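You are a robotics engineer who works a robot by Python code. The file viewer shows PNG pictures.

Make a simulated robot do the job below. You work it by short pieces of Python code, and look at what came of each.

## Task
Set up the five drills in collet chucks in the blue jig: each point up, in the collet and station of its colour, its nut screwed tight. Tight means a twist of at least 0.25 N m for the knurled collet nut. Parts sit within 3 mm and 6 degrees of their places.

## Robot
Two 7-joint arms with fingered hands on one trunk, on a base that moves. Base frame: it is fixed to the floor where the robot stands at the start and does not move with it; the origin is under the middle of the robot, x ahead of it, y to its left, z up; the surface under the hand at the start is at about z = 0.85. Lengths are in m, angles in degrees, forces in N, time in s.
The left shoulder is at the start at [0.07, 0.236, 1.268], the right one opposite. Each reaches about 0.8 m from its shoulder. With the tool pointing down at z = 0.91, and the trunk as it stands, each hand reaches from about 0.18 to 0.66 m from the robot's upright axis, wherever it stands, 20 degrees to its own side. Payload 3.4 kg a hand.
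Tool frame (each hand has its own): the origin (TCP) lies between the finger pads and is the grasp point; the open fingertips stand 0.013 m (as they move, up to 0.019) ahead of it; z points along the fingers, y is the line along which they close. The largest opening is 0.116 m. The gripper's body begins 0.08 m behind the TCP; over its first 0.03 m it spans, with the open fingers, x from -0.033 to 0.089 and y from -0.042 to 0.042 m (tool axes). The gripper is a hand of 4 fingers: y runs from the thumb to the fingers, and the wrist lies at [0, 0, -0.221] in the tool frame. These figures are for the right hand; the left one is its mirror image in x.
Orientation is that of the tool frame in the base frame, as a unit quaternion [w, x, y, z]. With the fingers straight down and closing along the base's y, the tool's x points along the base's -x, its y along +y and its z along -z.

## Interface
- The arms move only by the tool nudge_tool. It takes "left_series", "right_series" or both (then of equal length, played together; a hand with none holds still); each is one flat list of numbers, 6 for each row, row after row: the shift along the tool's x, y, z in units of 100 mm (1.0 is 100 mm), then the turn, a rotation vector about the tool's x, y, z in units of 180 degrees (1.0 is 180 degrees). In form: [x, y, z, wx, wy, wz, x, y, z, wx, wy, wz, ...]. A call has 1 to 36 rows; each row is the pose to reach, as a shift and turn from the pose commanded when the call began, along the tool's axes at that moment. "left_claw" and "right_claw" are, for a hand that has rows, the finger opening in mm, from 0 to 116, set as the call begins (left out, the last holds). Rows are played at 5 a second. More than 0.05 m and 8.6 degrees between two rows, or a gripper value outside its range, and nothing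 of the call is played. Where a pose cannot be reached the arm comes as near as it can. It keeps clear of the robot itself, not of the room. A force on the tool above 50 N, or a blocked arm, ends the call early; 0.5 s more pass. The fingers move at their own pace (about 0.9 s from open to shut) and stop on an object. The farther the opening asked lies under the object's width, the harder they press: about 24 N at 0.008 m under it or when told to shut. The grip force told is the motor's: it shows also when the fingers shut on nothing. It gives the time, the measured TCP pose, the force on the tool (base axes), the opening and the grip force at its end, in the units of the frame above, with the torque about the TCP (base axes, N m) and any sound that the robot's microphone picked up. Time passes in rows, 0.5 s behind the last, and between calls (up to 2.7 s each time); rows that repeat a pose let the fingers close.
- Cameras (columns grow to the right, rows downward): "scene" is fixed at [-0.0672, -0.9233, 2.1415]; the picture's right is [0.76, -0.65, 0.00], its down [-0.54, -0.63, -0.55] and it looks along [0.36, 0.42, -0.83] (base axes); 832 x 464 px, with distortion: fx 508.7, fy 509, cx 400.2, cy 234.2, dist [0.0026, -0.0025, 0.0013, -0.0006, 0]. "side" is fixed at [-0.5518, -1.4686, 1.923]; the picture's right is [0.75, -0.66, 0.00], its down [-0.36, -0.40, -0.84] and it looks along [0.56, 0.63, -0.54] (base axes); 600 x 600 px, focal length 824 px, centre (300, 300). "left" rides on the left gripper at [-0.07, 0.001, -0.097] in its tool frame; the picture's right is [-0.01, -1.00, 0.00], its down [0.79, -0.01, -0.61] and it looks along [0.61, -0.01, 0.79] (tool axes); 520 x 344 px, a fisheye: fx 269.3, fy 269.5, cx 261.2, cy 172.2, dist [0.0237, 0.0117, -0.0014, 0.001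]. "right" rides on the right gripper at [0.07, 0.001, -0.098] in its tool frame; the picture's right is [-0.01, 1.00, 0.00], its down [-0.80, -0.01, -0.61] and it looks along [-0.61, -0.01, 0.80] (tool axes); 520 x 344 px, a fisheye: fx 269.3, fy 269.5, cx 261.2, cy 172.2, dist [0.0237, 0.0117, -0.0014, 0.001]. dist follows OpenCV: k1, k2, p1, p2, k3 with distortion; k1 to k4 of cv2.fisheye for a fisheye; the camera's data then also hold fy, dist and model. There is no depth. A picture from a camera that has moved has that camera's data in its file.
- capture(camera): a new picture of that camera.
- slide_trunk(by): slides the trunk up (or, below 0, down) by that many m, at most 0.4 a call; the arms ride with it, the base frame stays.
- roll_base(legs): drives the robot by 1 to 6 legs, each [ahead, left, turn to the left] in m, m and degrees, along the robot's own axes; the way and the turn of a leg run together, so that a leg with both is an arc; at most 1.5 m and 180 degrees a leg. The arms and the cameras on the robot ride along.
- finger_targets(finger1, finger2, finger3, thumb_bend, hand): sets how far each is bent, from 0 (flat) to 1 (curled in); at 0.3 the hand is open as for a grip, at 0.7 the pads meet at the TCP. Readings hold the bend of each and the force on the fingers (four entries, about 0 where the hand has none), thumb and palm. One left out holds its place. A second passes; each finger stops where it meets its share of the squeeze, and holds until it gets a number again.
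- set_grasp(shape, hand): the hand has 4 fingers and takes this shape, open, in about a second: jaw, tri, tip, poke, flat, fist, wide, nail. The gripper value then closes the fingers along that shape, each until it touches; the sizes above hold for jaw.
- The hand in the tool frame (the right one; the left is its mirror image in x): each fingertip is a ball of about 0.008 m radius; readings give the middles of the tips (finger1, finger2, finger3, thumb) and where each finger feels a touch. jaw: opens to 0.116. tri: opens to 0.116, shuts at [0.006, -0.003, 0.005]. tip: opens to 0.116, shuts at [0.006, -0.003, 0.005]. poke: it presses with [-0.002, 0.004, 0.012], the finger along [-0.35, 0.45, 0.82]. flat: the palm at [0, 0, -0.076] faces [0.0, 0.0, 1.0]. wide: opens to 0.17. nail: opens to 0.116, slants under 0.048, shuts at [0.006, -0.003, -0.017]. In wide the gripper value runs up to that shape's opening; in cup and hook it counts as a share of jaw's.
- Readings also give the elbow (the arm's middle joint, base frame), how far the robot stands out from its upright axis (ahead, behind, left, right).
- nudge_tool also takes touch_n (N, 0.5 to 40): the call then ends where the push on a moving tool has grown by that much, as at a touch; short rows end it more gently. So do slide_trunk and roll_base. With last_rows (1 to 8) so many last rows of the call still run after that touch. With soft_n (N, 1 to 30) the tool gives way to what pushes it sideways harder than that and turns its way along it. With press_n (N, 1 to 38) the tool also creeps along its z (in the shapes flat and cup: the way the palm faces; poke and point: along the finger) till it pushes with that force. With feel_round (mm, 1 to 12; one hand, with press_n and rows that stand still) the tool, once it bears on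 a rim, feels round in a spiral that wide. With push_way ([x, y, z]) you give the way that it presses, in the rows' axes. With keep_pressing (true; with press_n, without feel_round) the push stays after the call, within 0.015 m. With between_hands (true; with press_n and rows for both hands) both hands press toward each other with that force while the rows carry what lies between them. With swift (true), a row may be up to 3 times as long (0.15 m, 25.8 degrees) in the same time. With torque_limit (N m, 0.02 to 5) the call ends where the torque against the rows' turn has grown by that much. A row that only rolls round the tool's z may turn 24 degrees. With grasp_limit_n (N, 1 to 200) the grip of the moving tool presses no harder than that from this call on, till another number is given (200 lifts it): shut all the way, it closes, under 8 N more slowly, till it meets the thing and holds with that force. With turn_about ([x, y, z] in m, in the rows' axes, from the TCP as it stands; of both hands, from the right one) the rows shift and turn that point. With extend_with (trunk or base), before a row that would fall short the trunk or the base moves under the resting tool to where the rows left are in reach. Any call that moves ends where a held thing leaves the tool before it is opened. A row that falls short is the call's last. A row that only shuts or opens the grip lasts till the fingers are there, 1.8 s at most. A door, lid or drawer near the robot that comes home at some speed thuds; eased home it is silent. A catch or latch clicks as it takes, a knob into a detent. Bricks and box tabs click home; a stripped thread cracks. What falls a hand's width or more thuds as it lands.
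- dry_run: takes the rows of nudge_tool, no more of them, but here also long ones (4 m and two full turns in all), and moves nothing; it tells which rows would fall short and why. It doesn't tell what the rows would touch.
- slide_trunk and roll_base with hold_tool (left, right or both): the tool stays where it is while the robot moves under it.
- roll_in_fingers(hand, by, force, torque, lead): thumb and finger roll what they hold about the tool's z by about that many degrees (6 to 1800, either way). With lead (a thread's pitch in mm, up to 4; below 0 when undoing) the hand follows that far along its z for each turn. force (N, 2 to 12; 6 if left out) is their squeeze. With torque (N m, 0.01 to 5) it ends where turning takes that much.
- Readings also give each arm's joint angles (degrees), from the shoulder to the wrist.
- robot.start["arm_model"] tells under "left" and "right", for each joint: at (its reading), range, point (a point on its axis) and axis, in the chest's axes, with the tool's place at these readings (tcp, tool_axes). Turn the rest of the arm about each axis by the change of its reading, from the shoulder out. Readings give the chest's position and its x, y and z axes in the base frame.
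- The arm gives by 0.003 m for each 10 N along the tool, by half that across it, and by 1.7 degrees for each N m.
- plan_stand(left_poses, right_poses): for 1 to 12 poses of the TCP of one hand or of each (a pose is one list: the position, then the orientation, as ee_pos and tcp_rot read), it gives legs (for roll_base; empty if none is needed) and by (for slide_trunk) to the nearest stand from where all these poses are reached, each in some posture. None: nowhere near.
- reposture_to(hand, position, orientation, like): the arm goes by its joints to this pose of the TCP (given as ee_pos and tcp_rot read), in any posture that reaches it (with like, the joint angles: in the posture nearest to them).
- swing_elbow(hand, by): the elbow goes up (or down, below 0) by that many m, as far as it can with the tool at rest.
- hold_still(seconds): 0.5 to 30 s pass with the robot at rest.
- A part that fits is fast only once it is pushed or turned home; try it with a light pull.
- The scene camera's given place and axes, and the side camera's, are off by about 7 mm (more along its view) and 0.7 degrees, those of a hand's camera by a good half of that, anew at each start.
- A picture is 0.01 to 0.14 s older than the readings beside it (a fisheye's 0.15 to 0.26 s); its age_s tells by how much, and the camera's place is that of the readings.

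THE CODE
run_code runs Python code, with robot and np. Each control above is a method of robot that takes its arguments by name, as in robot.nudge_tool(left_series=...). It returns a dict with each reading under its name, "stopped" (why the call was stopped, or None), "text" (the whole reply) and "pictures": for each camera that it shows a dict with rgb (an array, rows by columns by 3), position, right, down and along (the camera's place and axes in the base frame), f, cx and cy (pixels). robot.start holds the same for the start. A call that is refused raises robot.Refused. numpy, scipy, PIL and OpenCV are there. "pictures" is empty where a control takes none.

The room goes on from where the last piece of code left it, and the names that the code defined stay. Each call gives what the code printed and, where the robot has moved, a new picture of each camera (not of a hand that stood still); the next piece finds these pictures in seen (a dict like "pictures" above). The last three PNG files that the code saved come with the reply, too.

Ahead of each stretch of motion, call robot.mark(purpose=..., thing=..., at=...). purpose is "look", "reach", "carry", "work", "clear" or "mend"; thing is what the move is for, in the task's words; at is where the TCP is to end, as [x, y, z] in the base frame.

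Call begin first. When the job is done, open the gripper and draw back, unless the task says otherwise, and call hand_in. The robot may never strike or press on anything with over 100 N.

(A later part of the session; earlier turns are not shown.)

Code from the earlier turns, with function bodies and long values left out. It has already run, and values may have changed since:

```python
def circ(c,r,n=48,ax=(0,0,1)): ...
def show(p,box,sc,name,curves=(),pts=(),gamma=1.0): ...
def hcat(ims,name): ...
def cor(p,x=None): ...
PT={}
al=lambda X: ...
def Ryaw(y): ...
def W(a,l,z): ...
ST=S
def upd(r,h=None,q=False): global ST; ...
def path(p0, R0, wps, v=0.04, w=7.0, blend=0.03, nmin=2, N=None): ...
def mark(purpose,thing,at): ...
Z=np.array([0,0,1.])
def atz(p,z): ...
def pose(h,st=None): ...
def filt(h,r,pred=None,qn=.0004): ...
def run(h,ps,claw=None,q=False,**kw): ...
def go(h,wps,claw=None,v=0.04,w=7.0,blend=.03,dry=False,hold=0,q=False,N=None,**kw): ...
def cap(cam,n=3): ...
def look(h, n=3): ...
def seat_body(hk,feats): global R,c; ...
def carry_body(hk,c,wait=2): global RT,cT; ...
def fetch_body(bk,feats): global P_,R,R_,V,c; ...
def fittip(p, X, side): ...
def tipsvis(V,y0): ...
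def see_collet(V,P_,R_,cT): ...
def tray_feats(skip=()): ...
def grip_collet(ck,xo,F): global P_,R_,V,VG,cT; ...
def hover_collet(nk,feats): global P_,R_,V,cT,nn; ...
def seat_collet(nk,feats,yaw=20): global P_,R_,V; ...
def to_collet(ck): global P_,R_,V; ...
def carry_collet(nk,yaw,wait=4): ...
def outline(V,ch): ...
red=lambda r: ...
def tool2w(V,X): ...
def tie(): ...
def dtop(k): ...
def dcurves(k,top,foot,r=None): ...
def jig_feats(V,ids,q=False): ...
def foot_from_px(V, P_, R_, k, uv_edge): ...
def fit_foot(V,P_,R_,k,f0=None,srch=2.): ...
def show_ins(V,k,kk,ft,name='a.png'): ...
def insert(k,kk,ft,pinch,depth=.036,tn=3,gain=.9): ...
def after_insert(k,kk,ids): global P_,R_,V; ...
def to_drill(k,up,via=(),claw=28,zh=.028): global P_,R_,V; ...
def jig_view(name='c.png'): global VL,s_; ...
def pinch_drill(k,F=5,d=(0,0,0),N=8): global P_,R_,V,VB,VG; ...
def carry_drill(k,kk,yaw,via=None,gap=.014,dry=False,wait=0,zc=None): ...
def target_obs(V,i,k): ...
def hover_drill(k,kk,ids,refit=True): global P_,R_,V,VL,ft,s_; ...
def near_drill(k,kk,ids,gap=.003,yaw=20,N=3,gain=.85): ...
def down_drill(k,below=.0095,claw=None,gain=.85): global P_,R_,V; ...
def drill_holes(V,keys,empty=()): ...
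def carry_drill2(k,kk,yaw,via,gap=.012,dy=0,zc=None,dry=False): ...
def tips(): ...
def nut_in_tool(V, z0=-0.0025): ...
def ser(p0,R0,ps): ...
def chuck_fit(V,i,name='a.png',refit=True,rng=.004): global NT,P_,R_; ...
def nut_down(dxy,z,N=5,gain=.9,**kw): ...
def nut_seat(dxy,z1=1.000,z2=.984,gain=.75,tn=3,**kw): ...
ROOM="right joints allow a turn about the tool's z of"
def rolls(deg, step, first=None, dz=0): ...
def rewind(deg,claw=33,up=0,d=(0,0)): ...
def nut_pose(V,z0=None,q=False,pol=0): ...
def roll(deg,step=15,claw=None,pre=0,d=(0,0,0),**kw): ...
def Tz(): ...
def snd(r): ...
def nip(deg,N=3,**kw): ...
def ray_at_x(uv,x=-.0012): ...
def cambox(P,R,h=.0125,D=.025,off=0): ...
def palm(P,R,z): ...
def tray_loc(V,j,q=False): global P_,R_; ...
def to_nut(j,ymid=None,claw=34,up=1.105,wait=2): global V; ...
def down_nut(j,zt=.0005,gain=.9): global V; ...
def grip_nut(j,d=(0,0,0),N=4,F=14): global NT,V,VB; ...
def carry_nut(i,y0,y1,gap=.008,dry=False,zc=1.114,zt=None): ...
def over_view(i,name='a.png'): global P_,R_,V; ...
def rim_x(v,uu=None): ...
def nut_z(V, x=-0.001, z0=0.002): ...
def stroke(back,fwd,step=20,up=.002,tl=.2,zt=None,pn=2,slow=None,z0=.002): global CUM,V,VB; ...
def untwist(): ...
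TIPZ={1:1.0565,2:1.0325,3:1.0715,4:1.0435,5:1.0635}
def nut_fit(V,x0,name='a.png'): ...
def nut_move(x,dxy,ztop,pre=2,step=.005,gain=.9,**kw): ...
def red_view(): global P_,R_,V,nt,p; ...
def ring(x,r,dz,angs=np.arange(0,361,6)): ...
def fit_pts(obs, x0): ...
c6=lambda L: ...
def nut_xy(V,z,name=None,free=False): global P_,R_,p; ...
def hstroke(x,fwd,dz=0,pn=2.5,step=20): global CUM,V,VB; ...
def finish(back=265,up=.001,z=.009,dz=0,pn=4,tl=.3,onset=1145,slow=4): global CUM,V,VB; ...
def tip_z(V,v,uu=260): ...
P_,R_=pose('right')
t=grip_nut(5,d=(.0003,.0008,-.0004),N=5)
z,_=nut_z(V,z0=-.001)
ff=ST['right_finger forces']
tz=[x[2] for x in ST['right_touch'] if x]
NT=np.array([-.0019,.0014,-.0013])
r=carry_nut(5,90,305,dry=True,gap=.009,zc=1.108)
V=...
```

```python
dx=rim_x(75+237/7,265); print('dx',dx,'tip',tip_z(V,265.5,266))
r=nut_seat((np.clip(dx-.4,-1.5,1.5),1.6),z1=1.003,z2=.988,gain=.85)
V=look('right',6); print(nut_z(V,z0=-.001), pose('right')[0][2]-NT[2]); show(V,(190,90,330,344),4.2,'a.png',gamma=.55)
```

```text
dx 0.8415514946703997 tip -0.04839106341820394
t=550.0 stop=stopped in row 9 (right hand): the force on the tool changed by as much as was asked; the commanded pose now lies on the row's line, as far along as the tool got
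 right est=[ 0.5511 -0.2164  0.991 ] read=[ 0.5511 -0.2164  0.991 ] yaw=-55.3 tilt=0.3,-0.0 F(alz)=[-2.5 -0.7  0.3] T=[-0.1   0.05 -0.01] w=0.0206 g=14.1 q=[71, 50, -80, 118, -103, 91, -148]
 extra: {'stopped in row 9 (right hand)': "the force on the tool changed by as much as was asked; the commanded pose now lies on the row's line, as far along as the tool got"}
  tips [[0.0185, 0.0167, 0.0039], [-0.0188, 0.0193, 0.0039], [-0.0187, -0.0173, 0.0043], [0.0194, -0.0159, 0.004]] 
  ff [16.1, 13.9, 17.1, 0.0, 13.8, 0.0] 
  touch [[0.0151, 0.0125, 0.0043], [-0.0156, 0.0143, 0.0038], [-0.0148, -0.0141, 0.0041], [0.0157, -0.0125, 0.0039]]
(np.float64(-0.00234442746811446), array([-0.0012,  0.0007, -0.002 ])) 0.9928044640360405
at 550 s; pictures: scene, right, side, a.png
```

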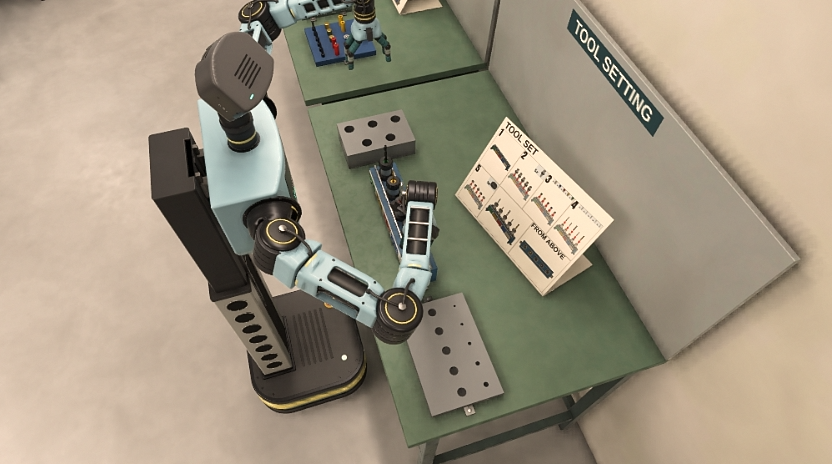

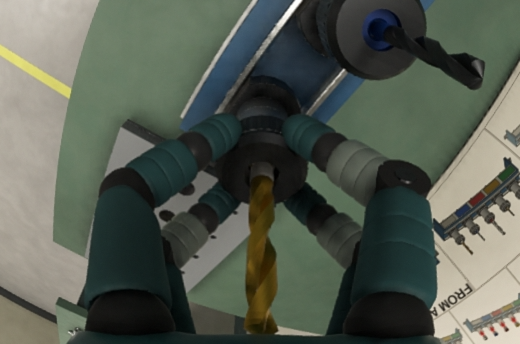

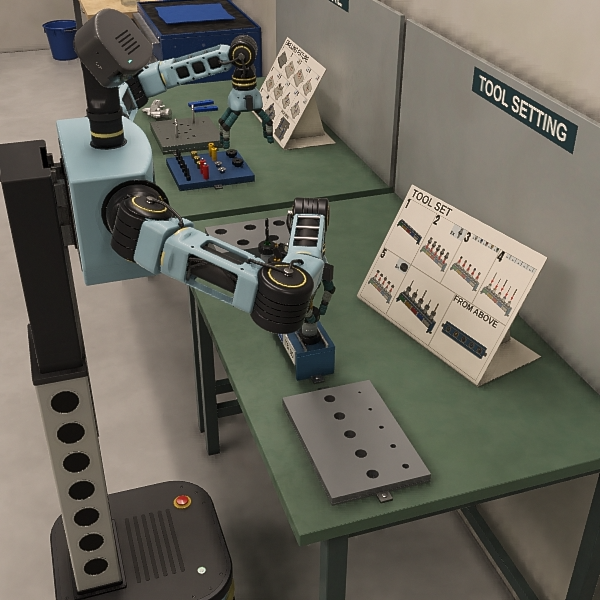

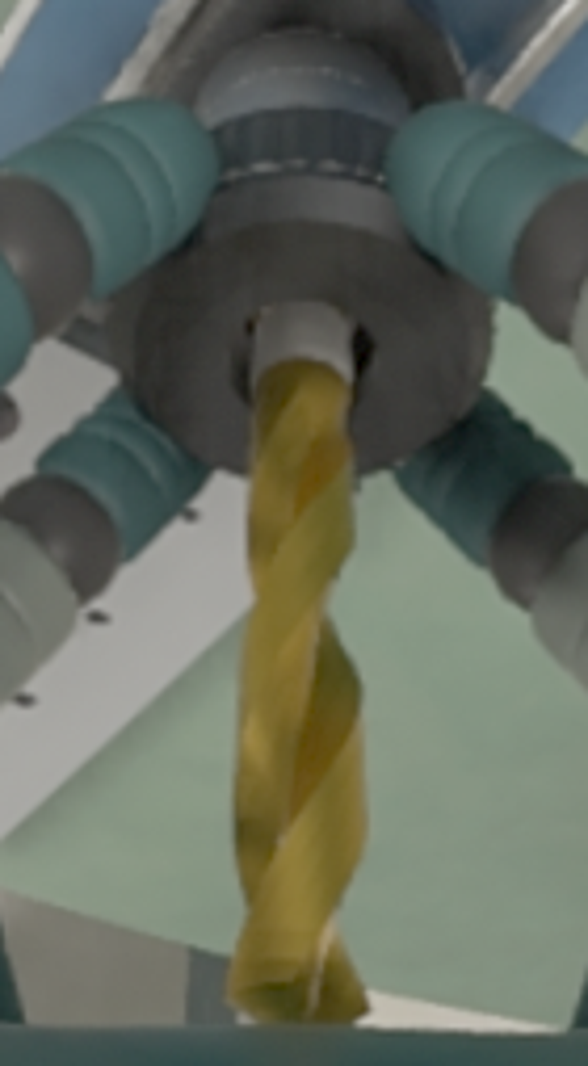

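```python
mark('work','screw the nut of the white drill tight',pose('right')[0])
VB=V; print(ST[ROOM])
r=roll(285,17,pre=0,press_n=3.5,torque_limit=.2); CUM=r['turned']
V=look('right',6); V1=V; print(nut_z(V,z0=-.002),'elbow',al(np.array(ST['right_elbow']))); hcat([show(v,(190,90,330,344),4.2,None,gamma=.55) for v in (VB,V)],'a.png')
```

```text
[330.0, -20.0]
t=554.2 stop=None
 right est=[ 0.5517 -0.2169  0.9892] read=[ 0.5517 -0.2169  0.9892] yaw=20.0 tilt=-0.3,-0.2 F(alz)=[-1.2 -2.4  1.3] T=[-0.01 -0.06  0.06] w=0.0212 g=13.9 q=[51, 45, -59, 119, -113, 104, 133]
  turned 284.7 dz -1.8 room [40.0, -310.0] []
  tips [[0.0189, 0.0165, 0.0034], [-0.0198, 0.0194, 0.0026], [-0.0187, -0.0173, 0.0043], [0.0185, -0.0144, 0.0041]] 
  ff [17.1, 14.8, 17.5, 0.0, 15.2, 0.1] 
  touch [[0.0143, 0.0136, 0.0034], [-0.015, 0.0143, 0.0033], [-0.0155, -0.0133, 0.004], [0.0164, -0.0116, 0.004]]
(np.float64(-0.0025567458078979005), array([-0.0012,  0.0009, -0.0023])) elbow [[ 0.3919 -0.469   1.149 ]]
at 554 s; pictures: scene, right, side, a.png
```

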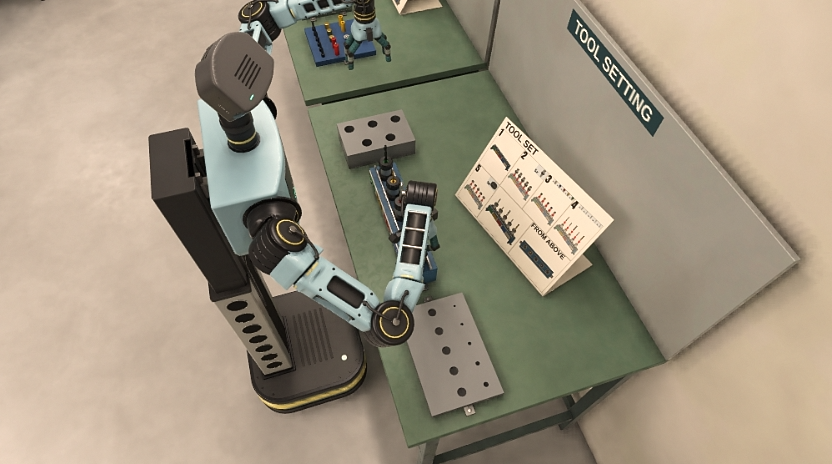

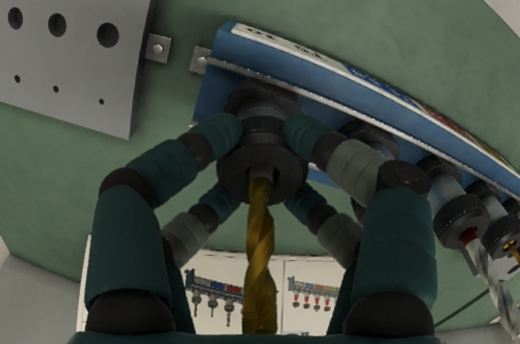

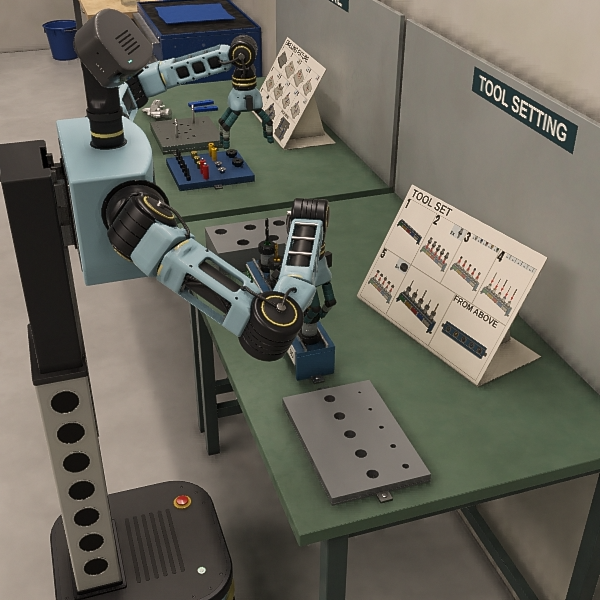

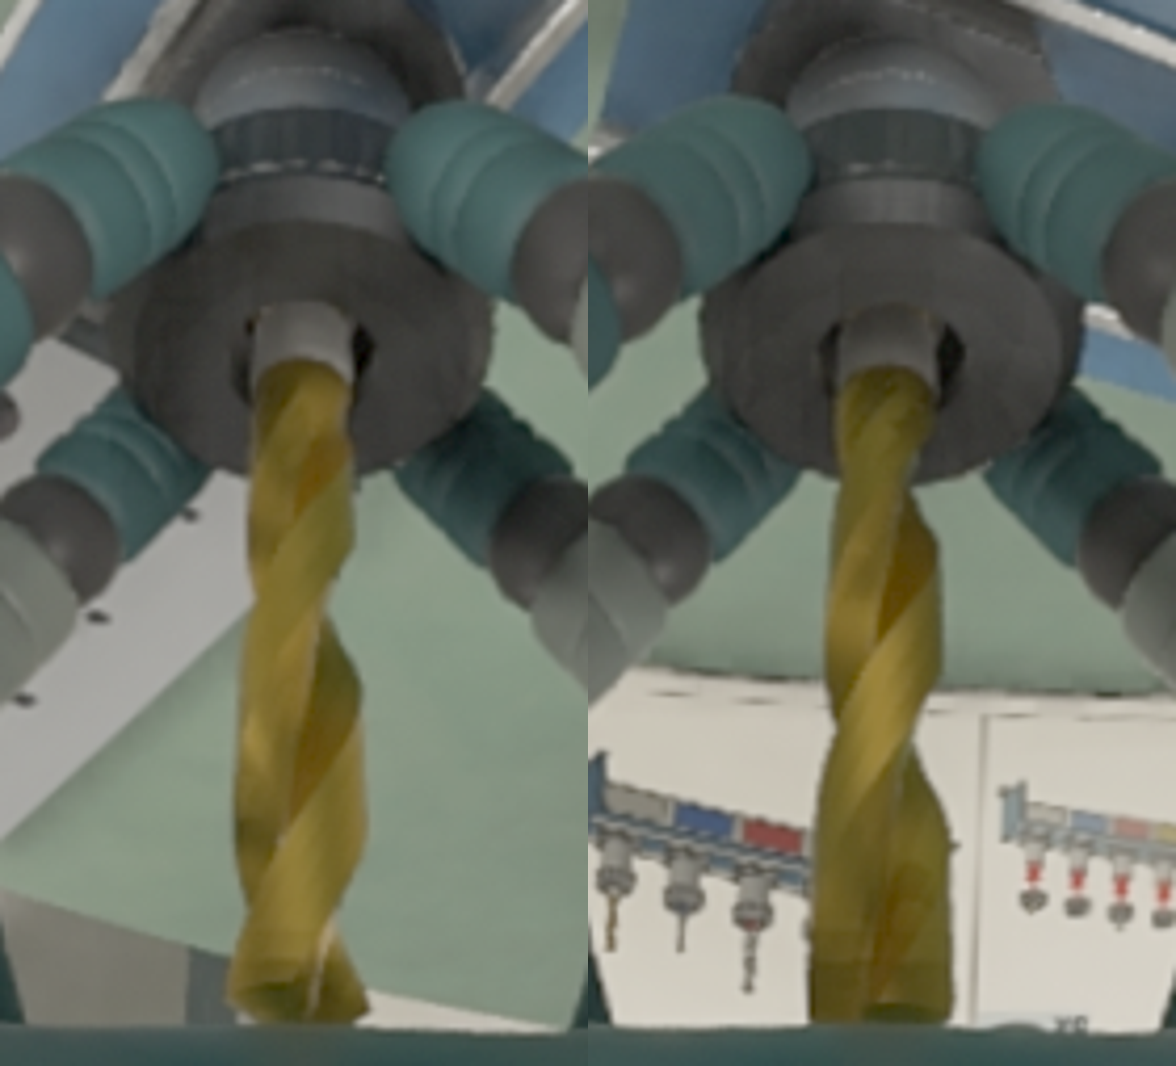

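```python
def rewind2(deg,up,claw=33):
    sh=np.array([0,0,-up*10,0,0,0]); rows=np.array(rolls(-deg,23.5)).reshape(-1,6)+sh
    r=robot.nudge_tool(right_series=[float(x) for x in np.r_[[sh*.1],[sh],rows].ravel()],right_claw=claw); filt('right',r); upd(r,'right'); print('  room',r[ROOM]); return r
rewind2(298,.0105); V=look('right',5); x=nut_xy(V,.0075); hstroke(x,298,pn=2.5); V2=V
```

```text
t=558.0 stop=None
 right est=[ 0.5521 -0.2156  0.9991] read=[ 0.5521 -0.2156  0.9991] yaw=-41.9 tilt=-0.1,-0.2 F(alz)=[-0.1  0.4 -0.1] T=[-0.02  0.02  0.  ] w=0.0315 g=0.1 q=[72, 50, -80, 119, -102, 92, -160]
  room [340.0, -10.0]
  nut xy at z 0.0075 [-0.0008 -0.0008]
t=562.9 stop=None
 right est=[ 0.551  -0.2167  0.999 ] read=[ 0.551  -0.2167  0.999 ] yaw=20.0 tilt=0.0,-0.3 F(alz)=[ 0.3 -0.6  1. ] T=[ 0.01 -0.09  0.04] w=0.0115 g=13.8 q=[53, 45, -59, 119, -112, 104, 134]
  turned 298.2 dz -0.1 room [40.0, -310.0] []
  tips [[0.0194, 0.0129, 0.0063], [-0.0191, 0.013, 0.0041], [-0.0181, -0.0148, 0.0052], [0.0187, -0.0133, 0.0036]] 
  ff [19.6, 13.7, 18.0, 0.0, 13.1, 0.0] 
  touch [[0.014, 0.0137, 0.0144], [-0.0134, 0.0154, 0.012], [-0.0148, -0.0139, 0.014], [0.0149, -0.0135, 0.013]]
  CUM 583 elbow [[ 0.3935 -0.4697  1.1571]]
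at 563 s; pictures: scene, right, side, a.png
```

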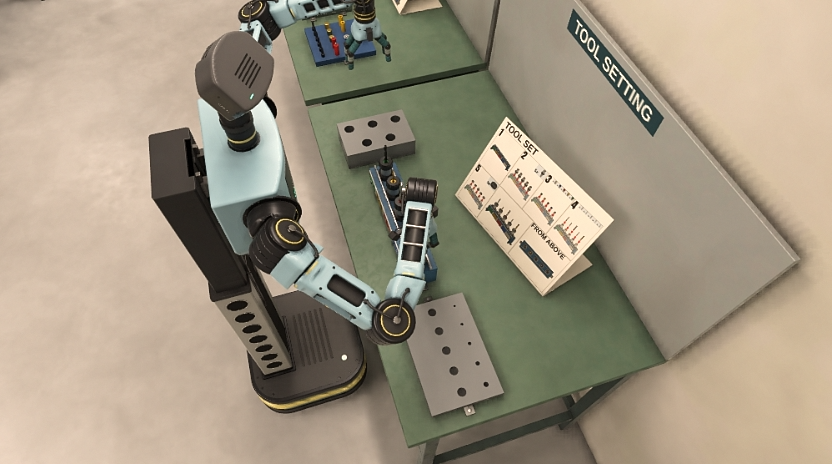

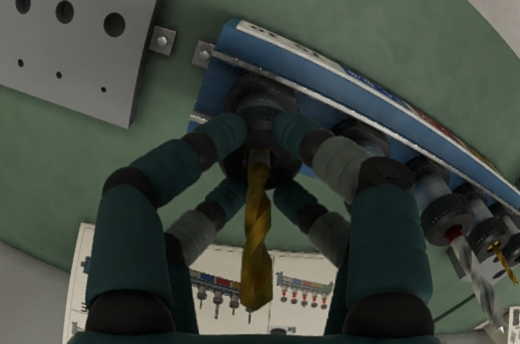

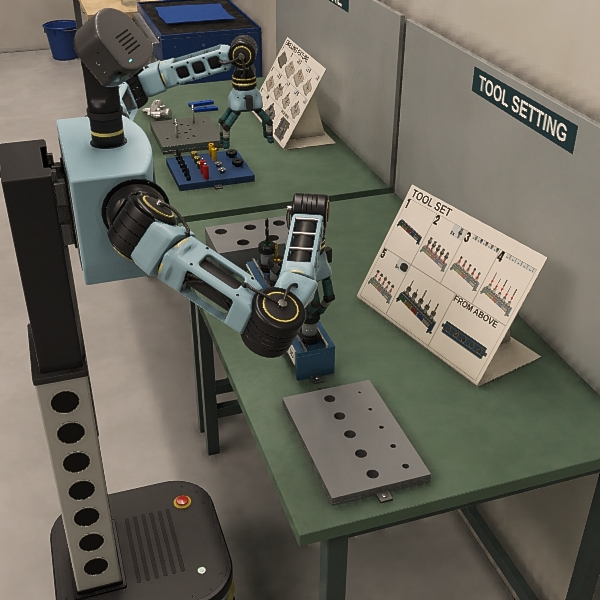

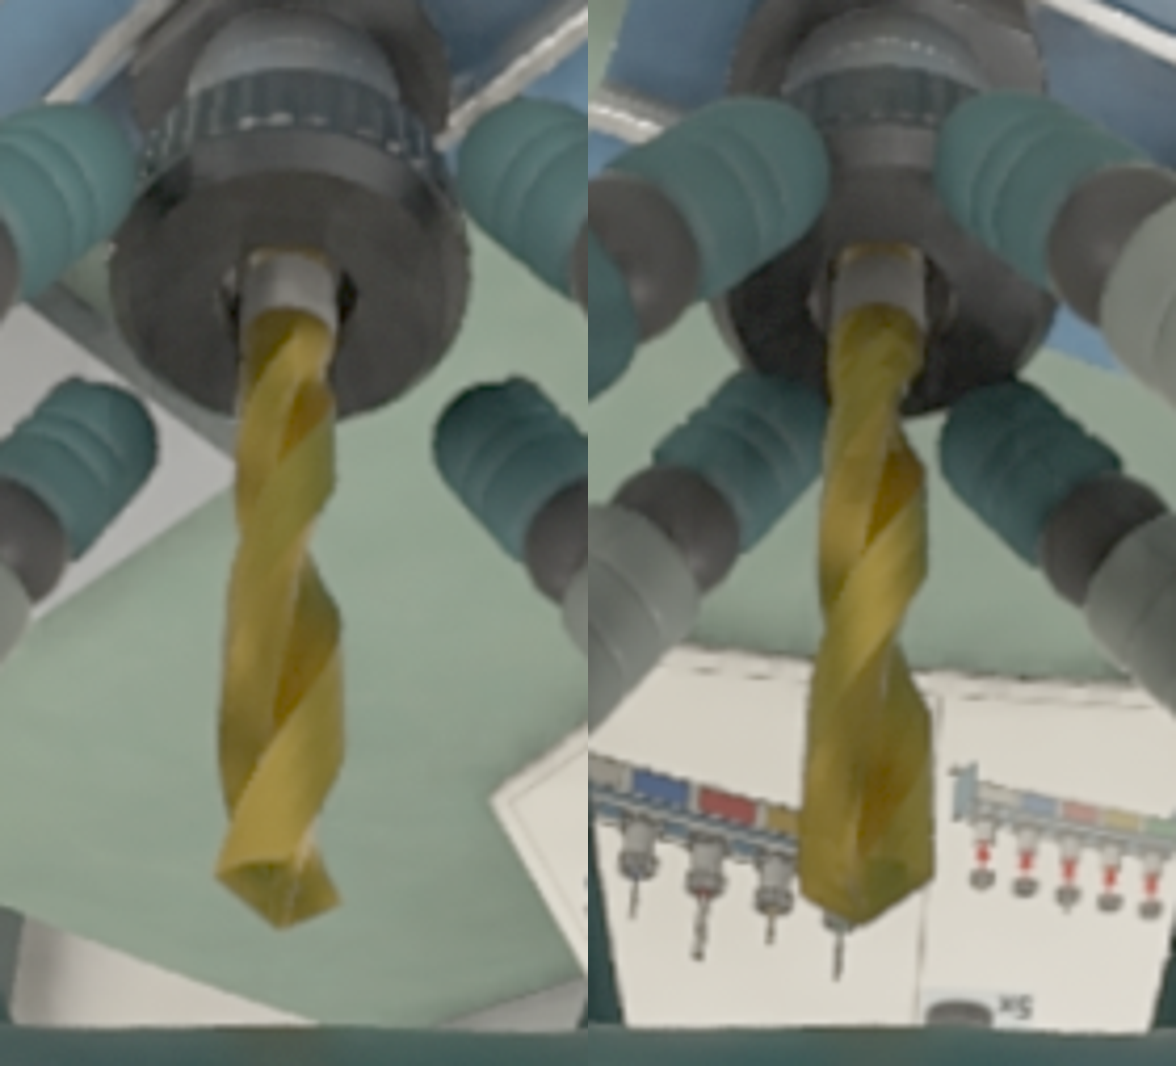

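```python
rewind(298,up=-.0005); V=look('right',5); x=nut_xy(V,.0075); hstroke(x,298,pn=2.5); V3=V
hcat([show(v,(205,90,315,344),4,None,gamma=.5) for v in (V2,VB,V3)],'a.png')
```

```text
t=567.1 stop=None
 right est=[ 0.551  -0.2153  0.9986] read=[ 0.551  -0.2153  0.9986] yaw=-41.7 tilt=-0.2,-0.1 F(alz)=[1.3 0.6 0.7] T=[-0.02  0.    0.01] w=0.0339 g=0.1 q=[72, 50, -80, 119, -102, 92, -161]
  room [340.0, -10.0]
  nut xy at z 0.0075 [-0.0016  0.    ]
t=572.0 stop=None
 right est=[ 0.5501 -0.2162  0.9982] read=[ 0.5501 -0.2162  0.9982] yaw=20.0 tilt=0.2,0.2 F(alz)=[-2.6  1.   1.1] T=[0.01 0.   0.04] w=0.0133 g=14.2 q=[52, 45, -58, 119, -112, 105, 134]
  turned 298.3 dz -0.4 room [40.0, -310.0] []
  tips [[0.0184, 0.012, 0.0063], [-0.0191, 0.0135, 0.0042], [-0.0186, -0.0167, 0.0058], [0.0187, -0.0138, 0.0031]] 
  ff [20.2, 12.5, 16.5, 0.0, 13.3, 0.0] 
  touch [[0.0131, 0.0121, 0.0145], [-0.0138, 0.0148, 0.0123], [-0.0142, -0.0166, 0.0124], [0.0144, -0.0142, 0.0117]]
  CUM 881 elbow [[ 0.3901 -0.4717  1.1534]]
at 572 s; pictures: scene, side, a.png
```

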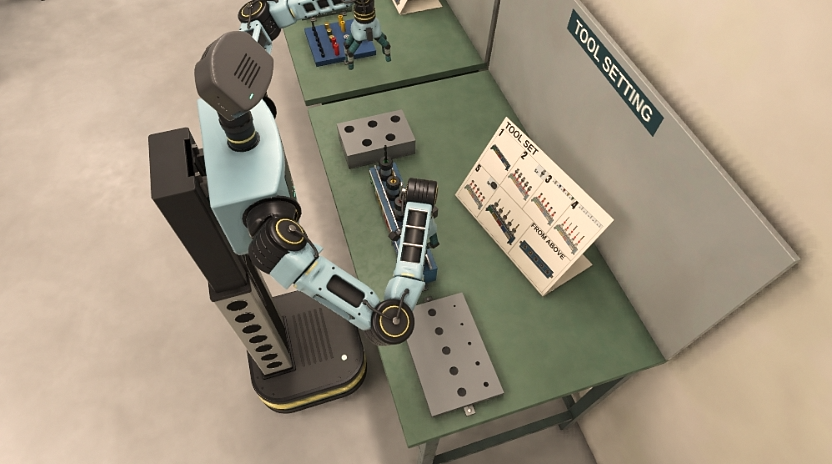

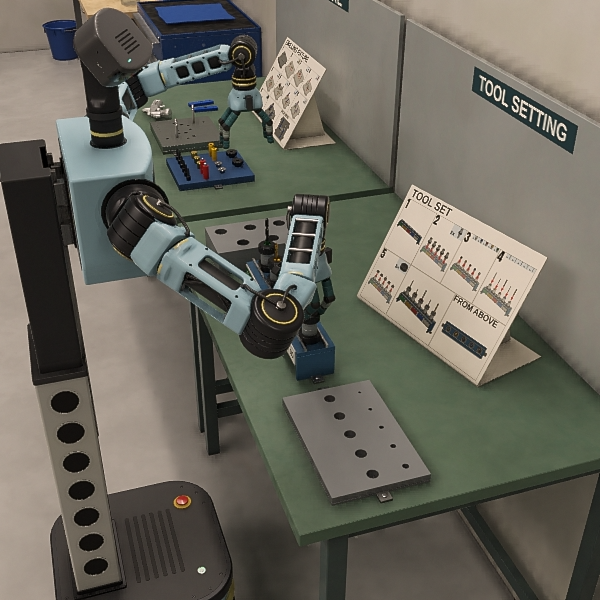

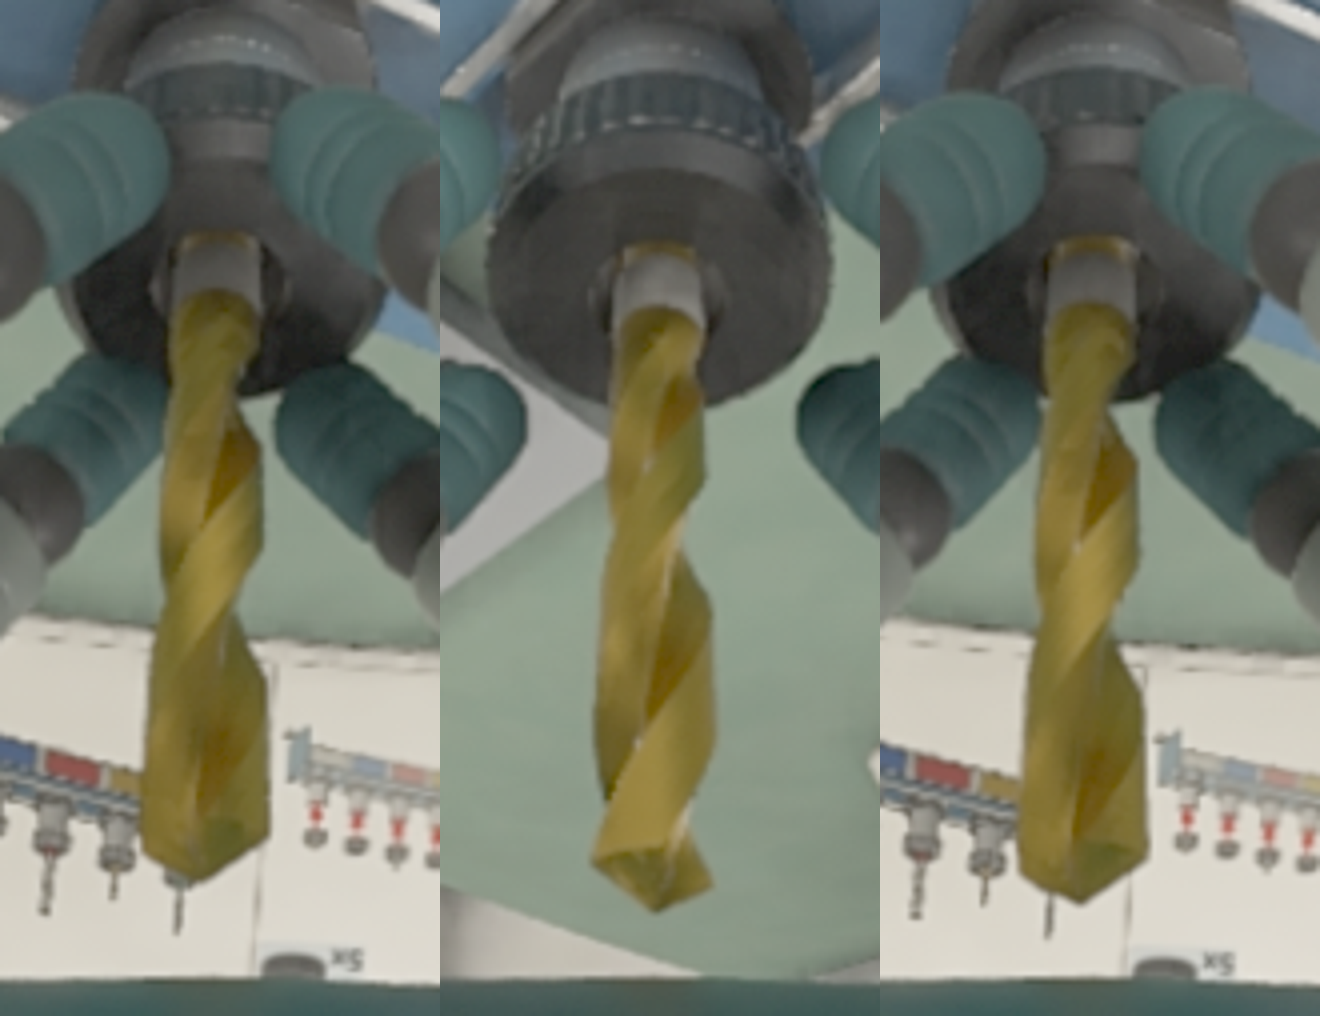

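```python
r=finish(back=299,up=-.0003,z=.007,pn=4,onset=1150)
if r['stopped'] and 'torque' in r['stopped']:
    T=nip(float(np.clip((.43-Tz())/.062,2,9)),N=3,torque_limit=.7); tips()
```

```text
t=576.2 stop=None
 right est=[ 0.5502 -0.215   0.9977] read=[ 0.5502 -0.215   0.9977] yaw=-41.0 tilt=-0.2,-0.1 F(alz)=[ 0.3 -0.2  0.5] T=[ 0.01 -0.04 -0.01] w=0.0334 g=0.1 q=[72, 50, -81, 119, -102, 92, -161]
  room [340.0, -10.0]
  nut xy at z 0.007 [-0.0004  0.    ]
t=582.9 stop=stopped in row 22 (right hand): the torque grew by the amount asked; the commanded pose is now the measured one
 right est=[ 0.5517 -0.2153  0.998 ] read=[ 0.5517 -0.2153  0.998 ] yaw=69.3 tilt=-0.3,0.0 F(alz)=[ 1.2 -0.1  0.5] T=[ 0.09 -0.    0.03] w=0.0110 g=13.9 q=[56, 47, -63, 119, -110, 101, 85]
 extra: {'stopped in row 22 (right hand)': 'the torque grew by the amount asked; the commanded pose is now the measured one'}
  turned 249.7 of 309 CUM 1131 []
  tips [[0.0191, 0.0143, 0.0052], [-0.0193, 0.016, 0.0048], [-0.0188, -0.0121, 0.0056], [0.0197, -0.0117, 0.0044]] 
  ff [19.2, 14.6, 16.7, 0.0, 11.6, 0.0] 
  touch [[0.0133, 0.0149, 0.0137], [-0.0145, 0.0161, 0.0127], [-0.0131, -0.0142, 0.0127], [0.0155, -0.014, 0.0133]]
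  +6.5 t 583.8 q7 90.8 T 0.42 stop None F [0.8, -0.9, -0.2] ff [25.8, 12.5, 21.4, 0.0, 11.5, 0.1] []
  tips [[0.0193, 0.0141, 0.0049], [-0.0193, 0.016, 0.0048], [-0.0188, -0.0121, 0.0056], [0.0197, -0.0117, 0.0044]] 
  ff [25.8, 12.5, 21.4, 0.0, 11.5, 0.1] 
  touch [[0.0138, 0.0148, 0.0142], [-0.014, 0.0172, 0.0123], [-0.0142, -0.014, 0.0143], [0.0153, -0.0135, 0.0132]]
at 584 s; pictures: scene, right, side, a.png
```

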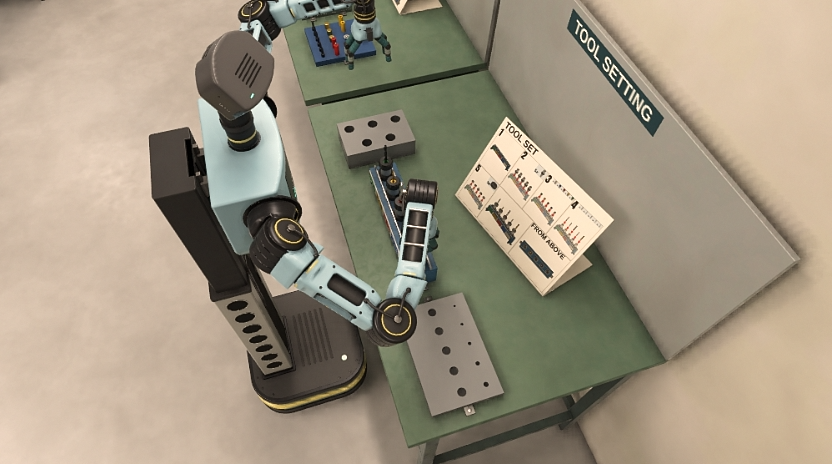

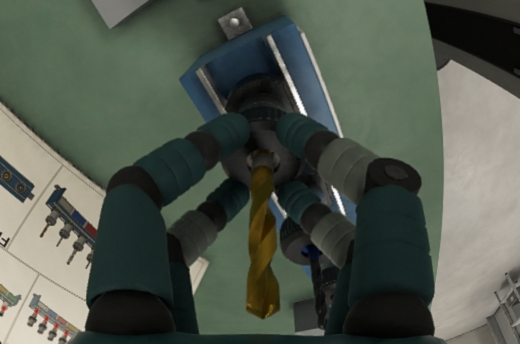

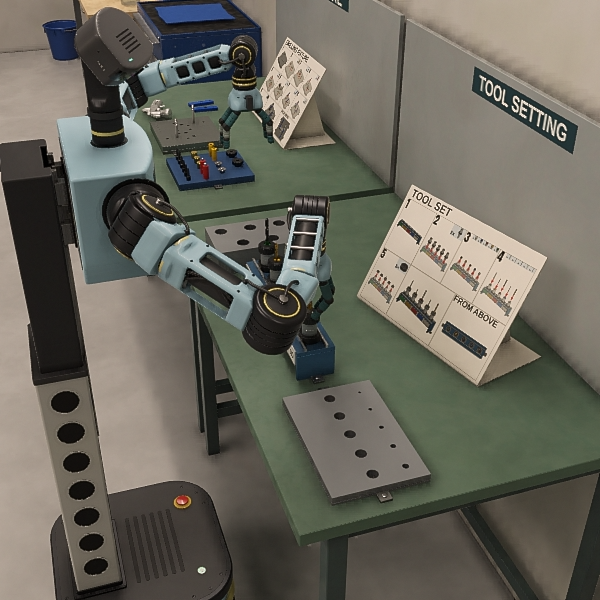

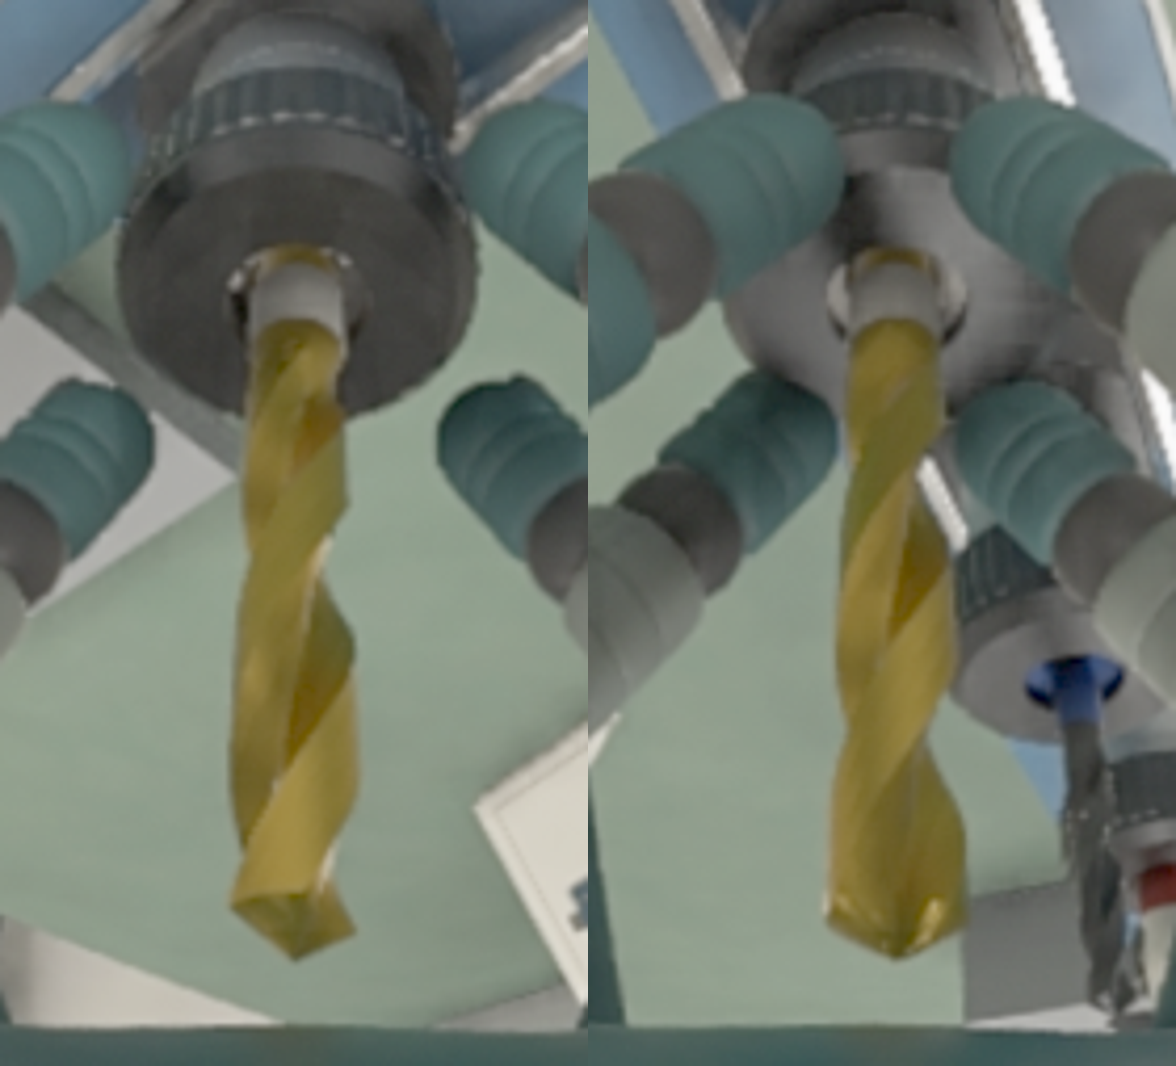

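```python
untwist(); p0,R0=pose('right'); tg=W(.55,-.50,1.13)
wps=[(atz(p0,1.125),R0),(tg,Ryaw(90))]
r=go('right',wps,dry=True,blend=.03)
if 'every row' in r['text']:
    mark('clear','the five finished chucks',tg)
    run('right',[(p0,R0)]+path(p0,R0,wps,v=.04,blend=.03),claw=50)
    V=look('right',8); VL=cap('left',6); s_=cap('side',5); c_=cap('scene',5)
    cv=[np.array([atz(PT['k%d'%i],.989),atz(PT['k%d'%i],TIPZ[i])]) for i in range(1,6)]+[circ(atz(PT['k%d'%i],.989),.018) for i in range(1,6)]
    hcat([show(c_,(360,130,450,295),7,None,gamma=.7),show(cor(c_),(360,130,450,295),7,None,cv,gamma=.7)],'a.png')
    hcat([show(cor(V),(215,230,310,344),8,None,gamma=.6),show(cor(VL),(205,215,285,344),7,None,gamma=.6)],'b.png')
    show(s_,(235,200,350,390),6,'c.png',gamma=.7)
```

```text
14 rows: every row is in reach
t=588.6 stop=None
 right est=[ 0.5494 -0.501   1.1306] read=[ 0.549  -0.5016  1.1309] yaw=90.0 tilt=0.0,-0.0 F(alz)=[1.3 0.2 1.6] T=[-0.03  0.04  0.02] w=0.0499 g=0.1 q=[79, 87, -64, 105, -87, 105, 18]
at 589 s; pictures: scene, right, side, a.png, b.png, c.png
```

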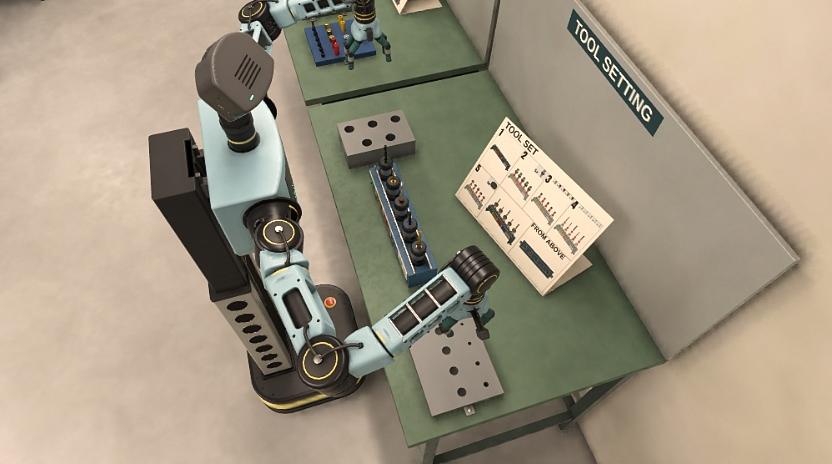

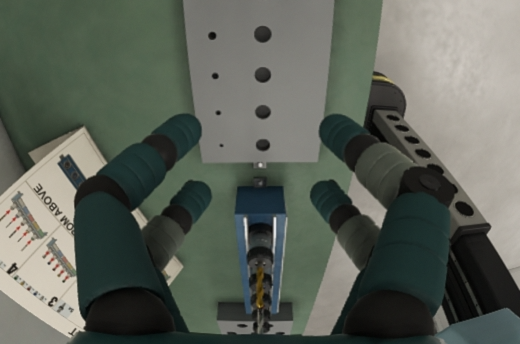

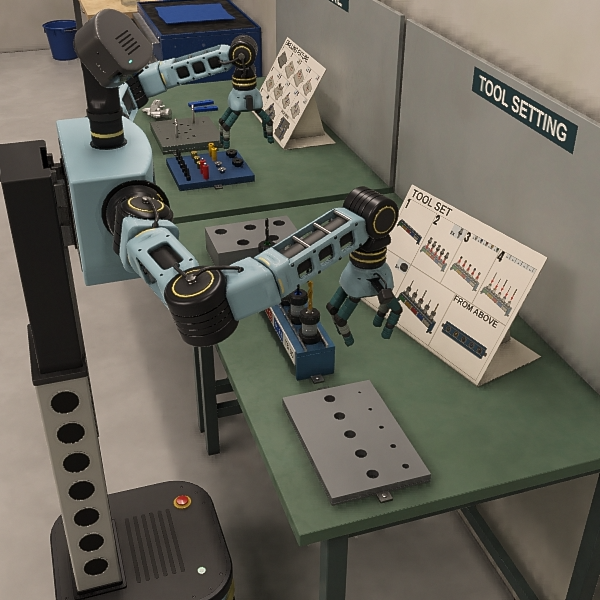

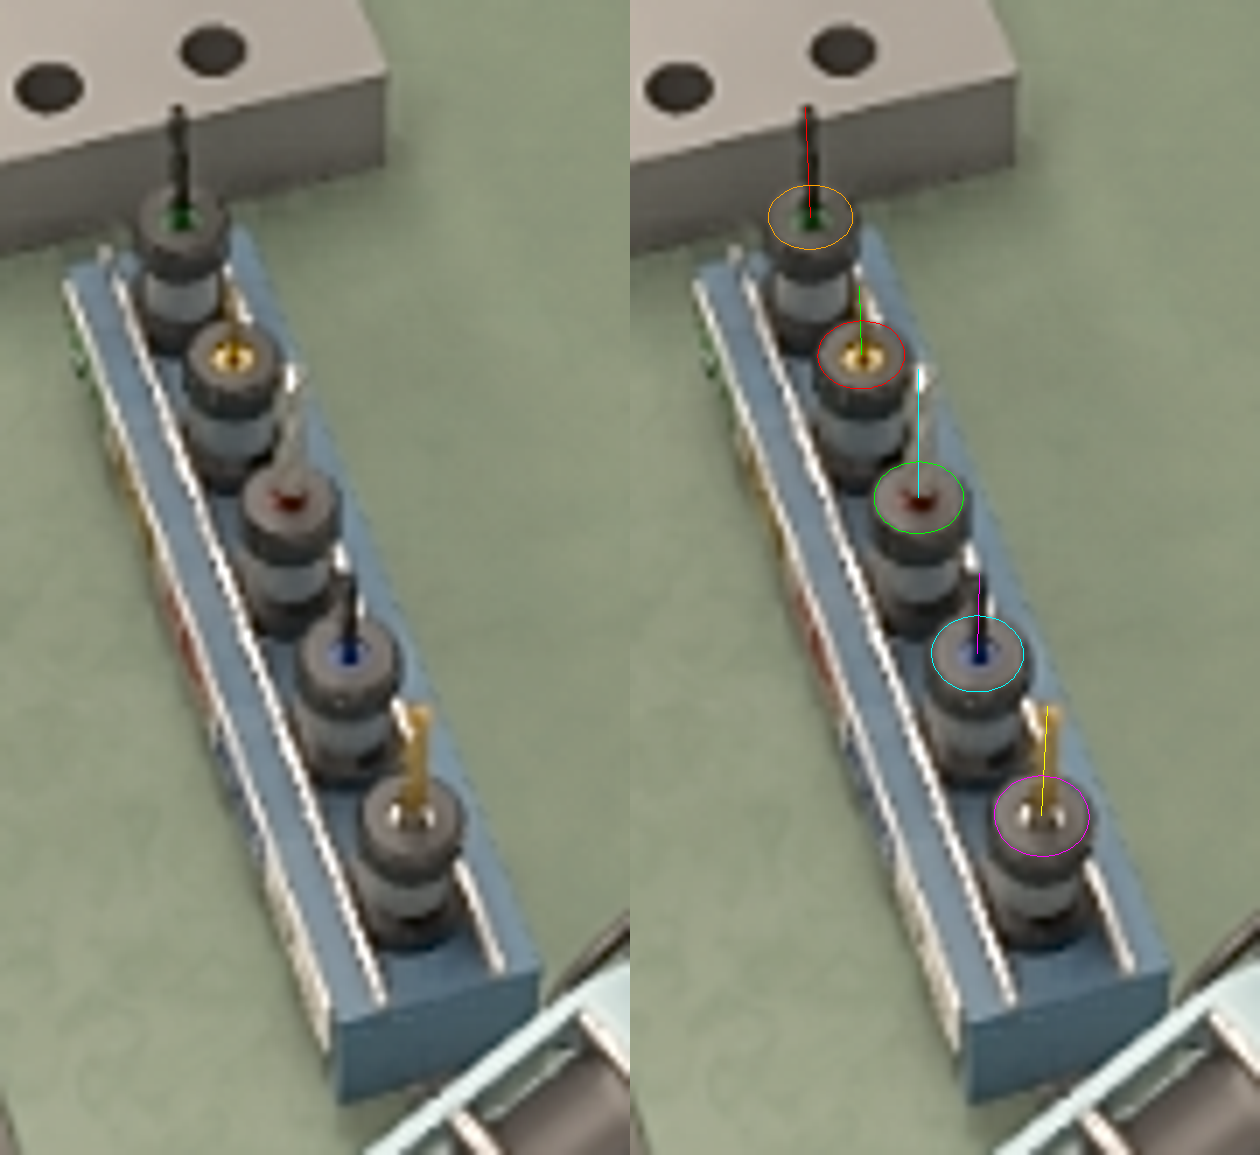

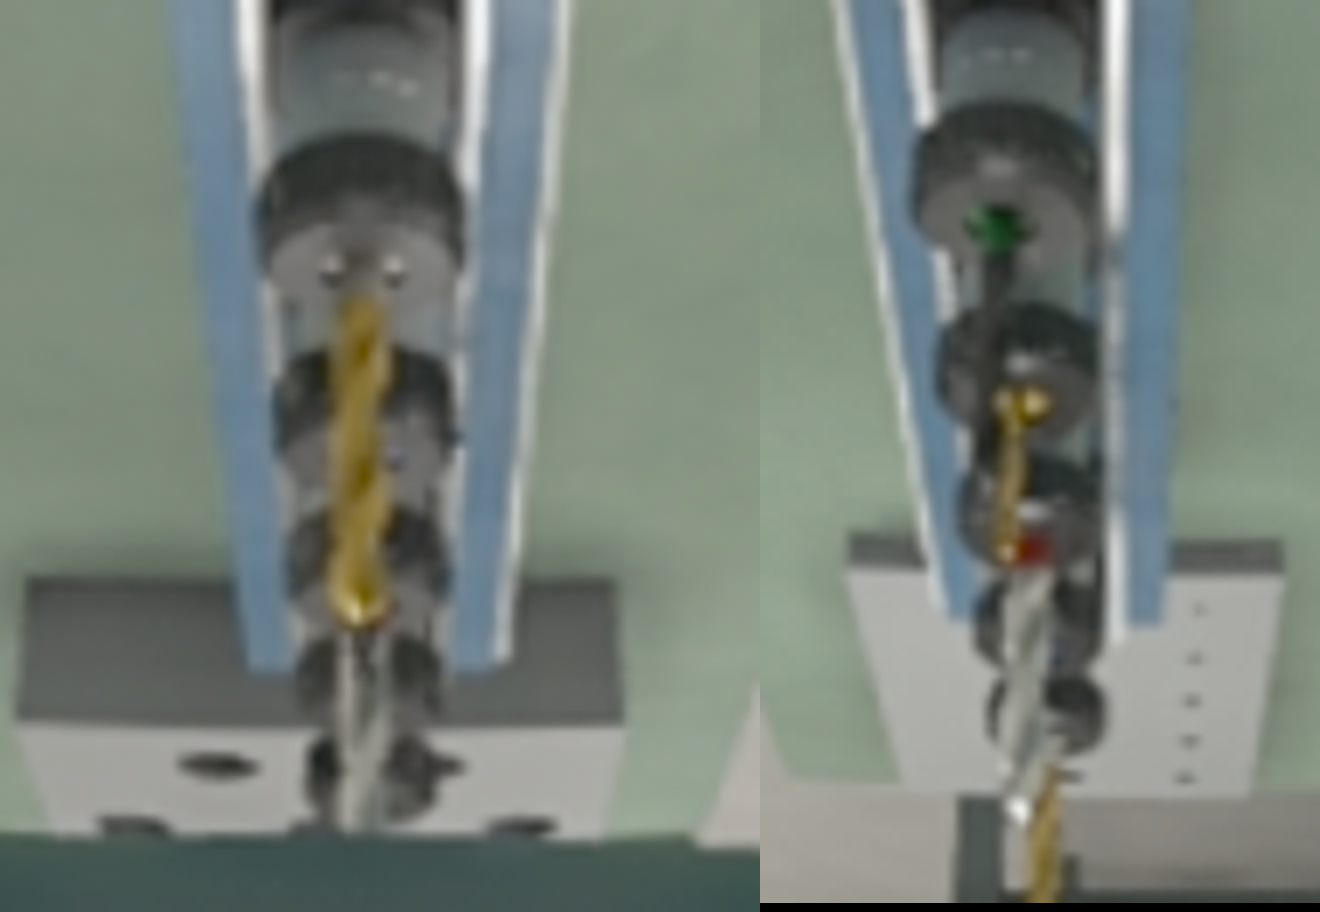

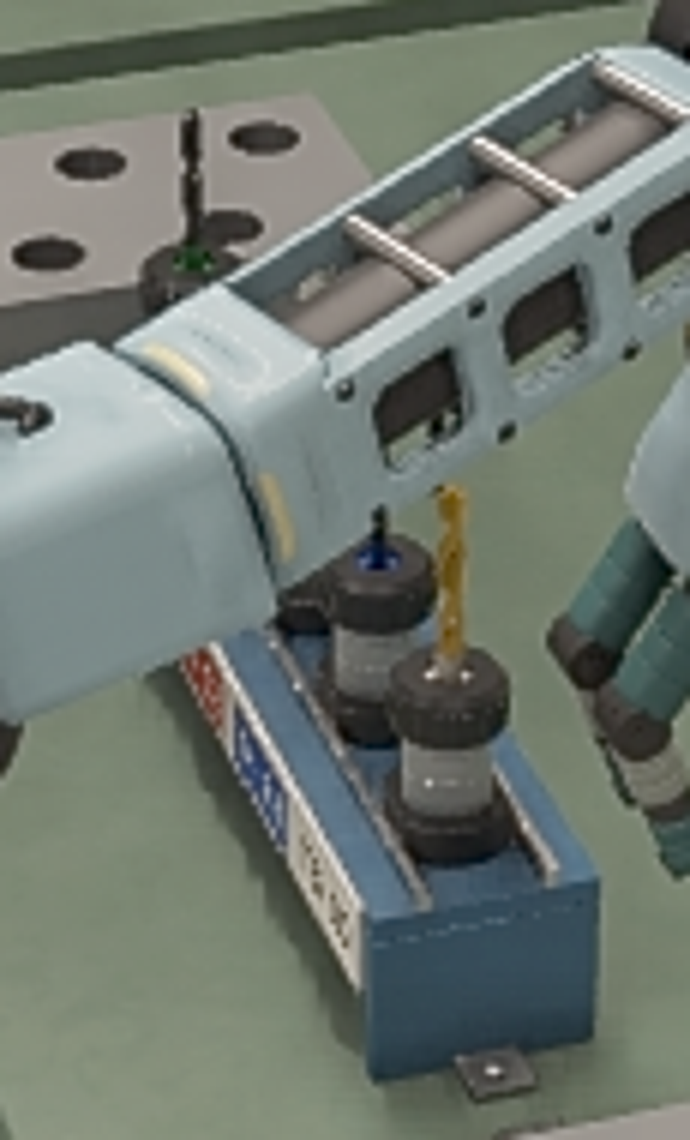

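Request:
hand_in()

```text
Handed in.
```

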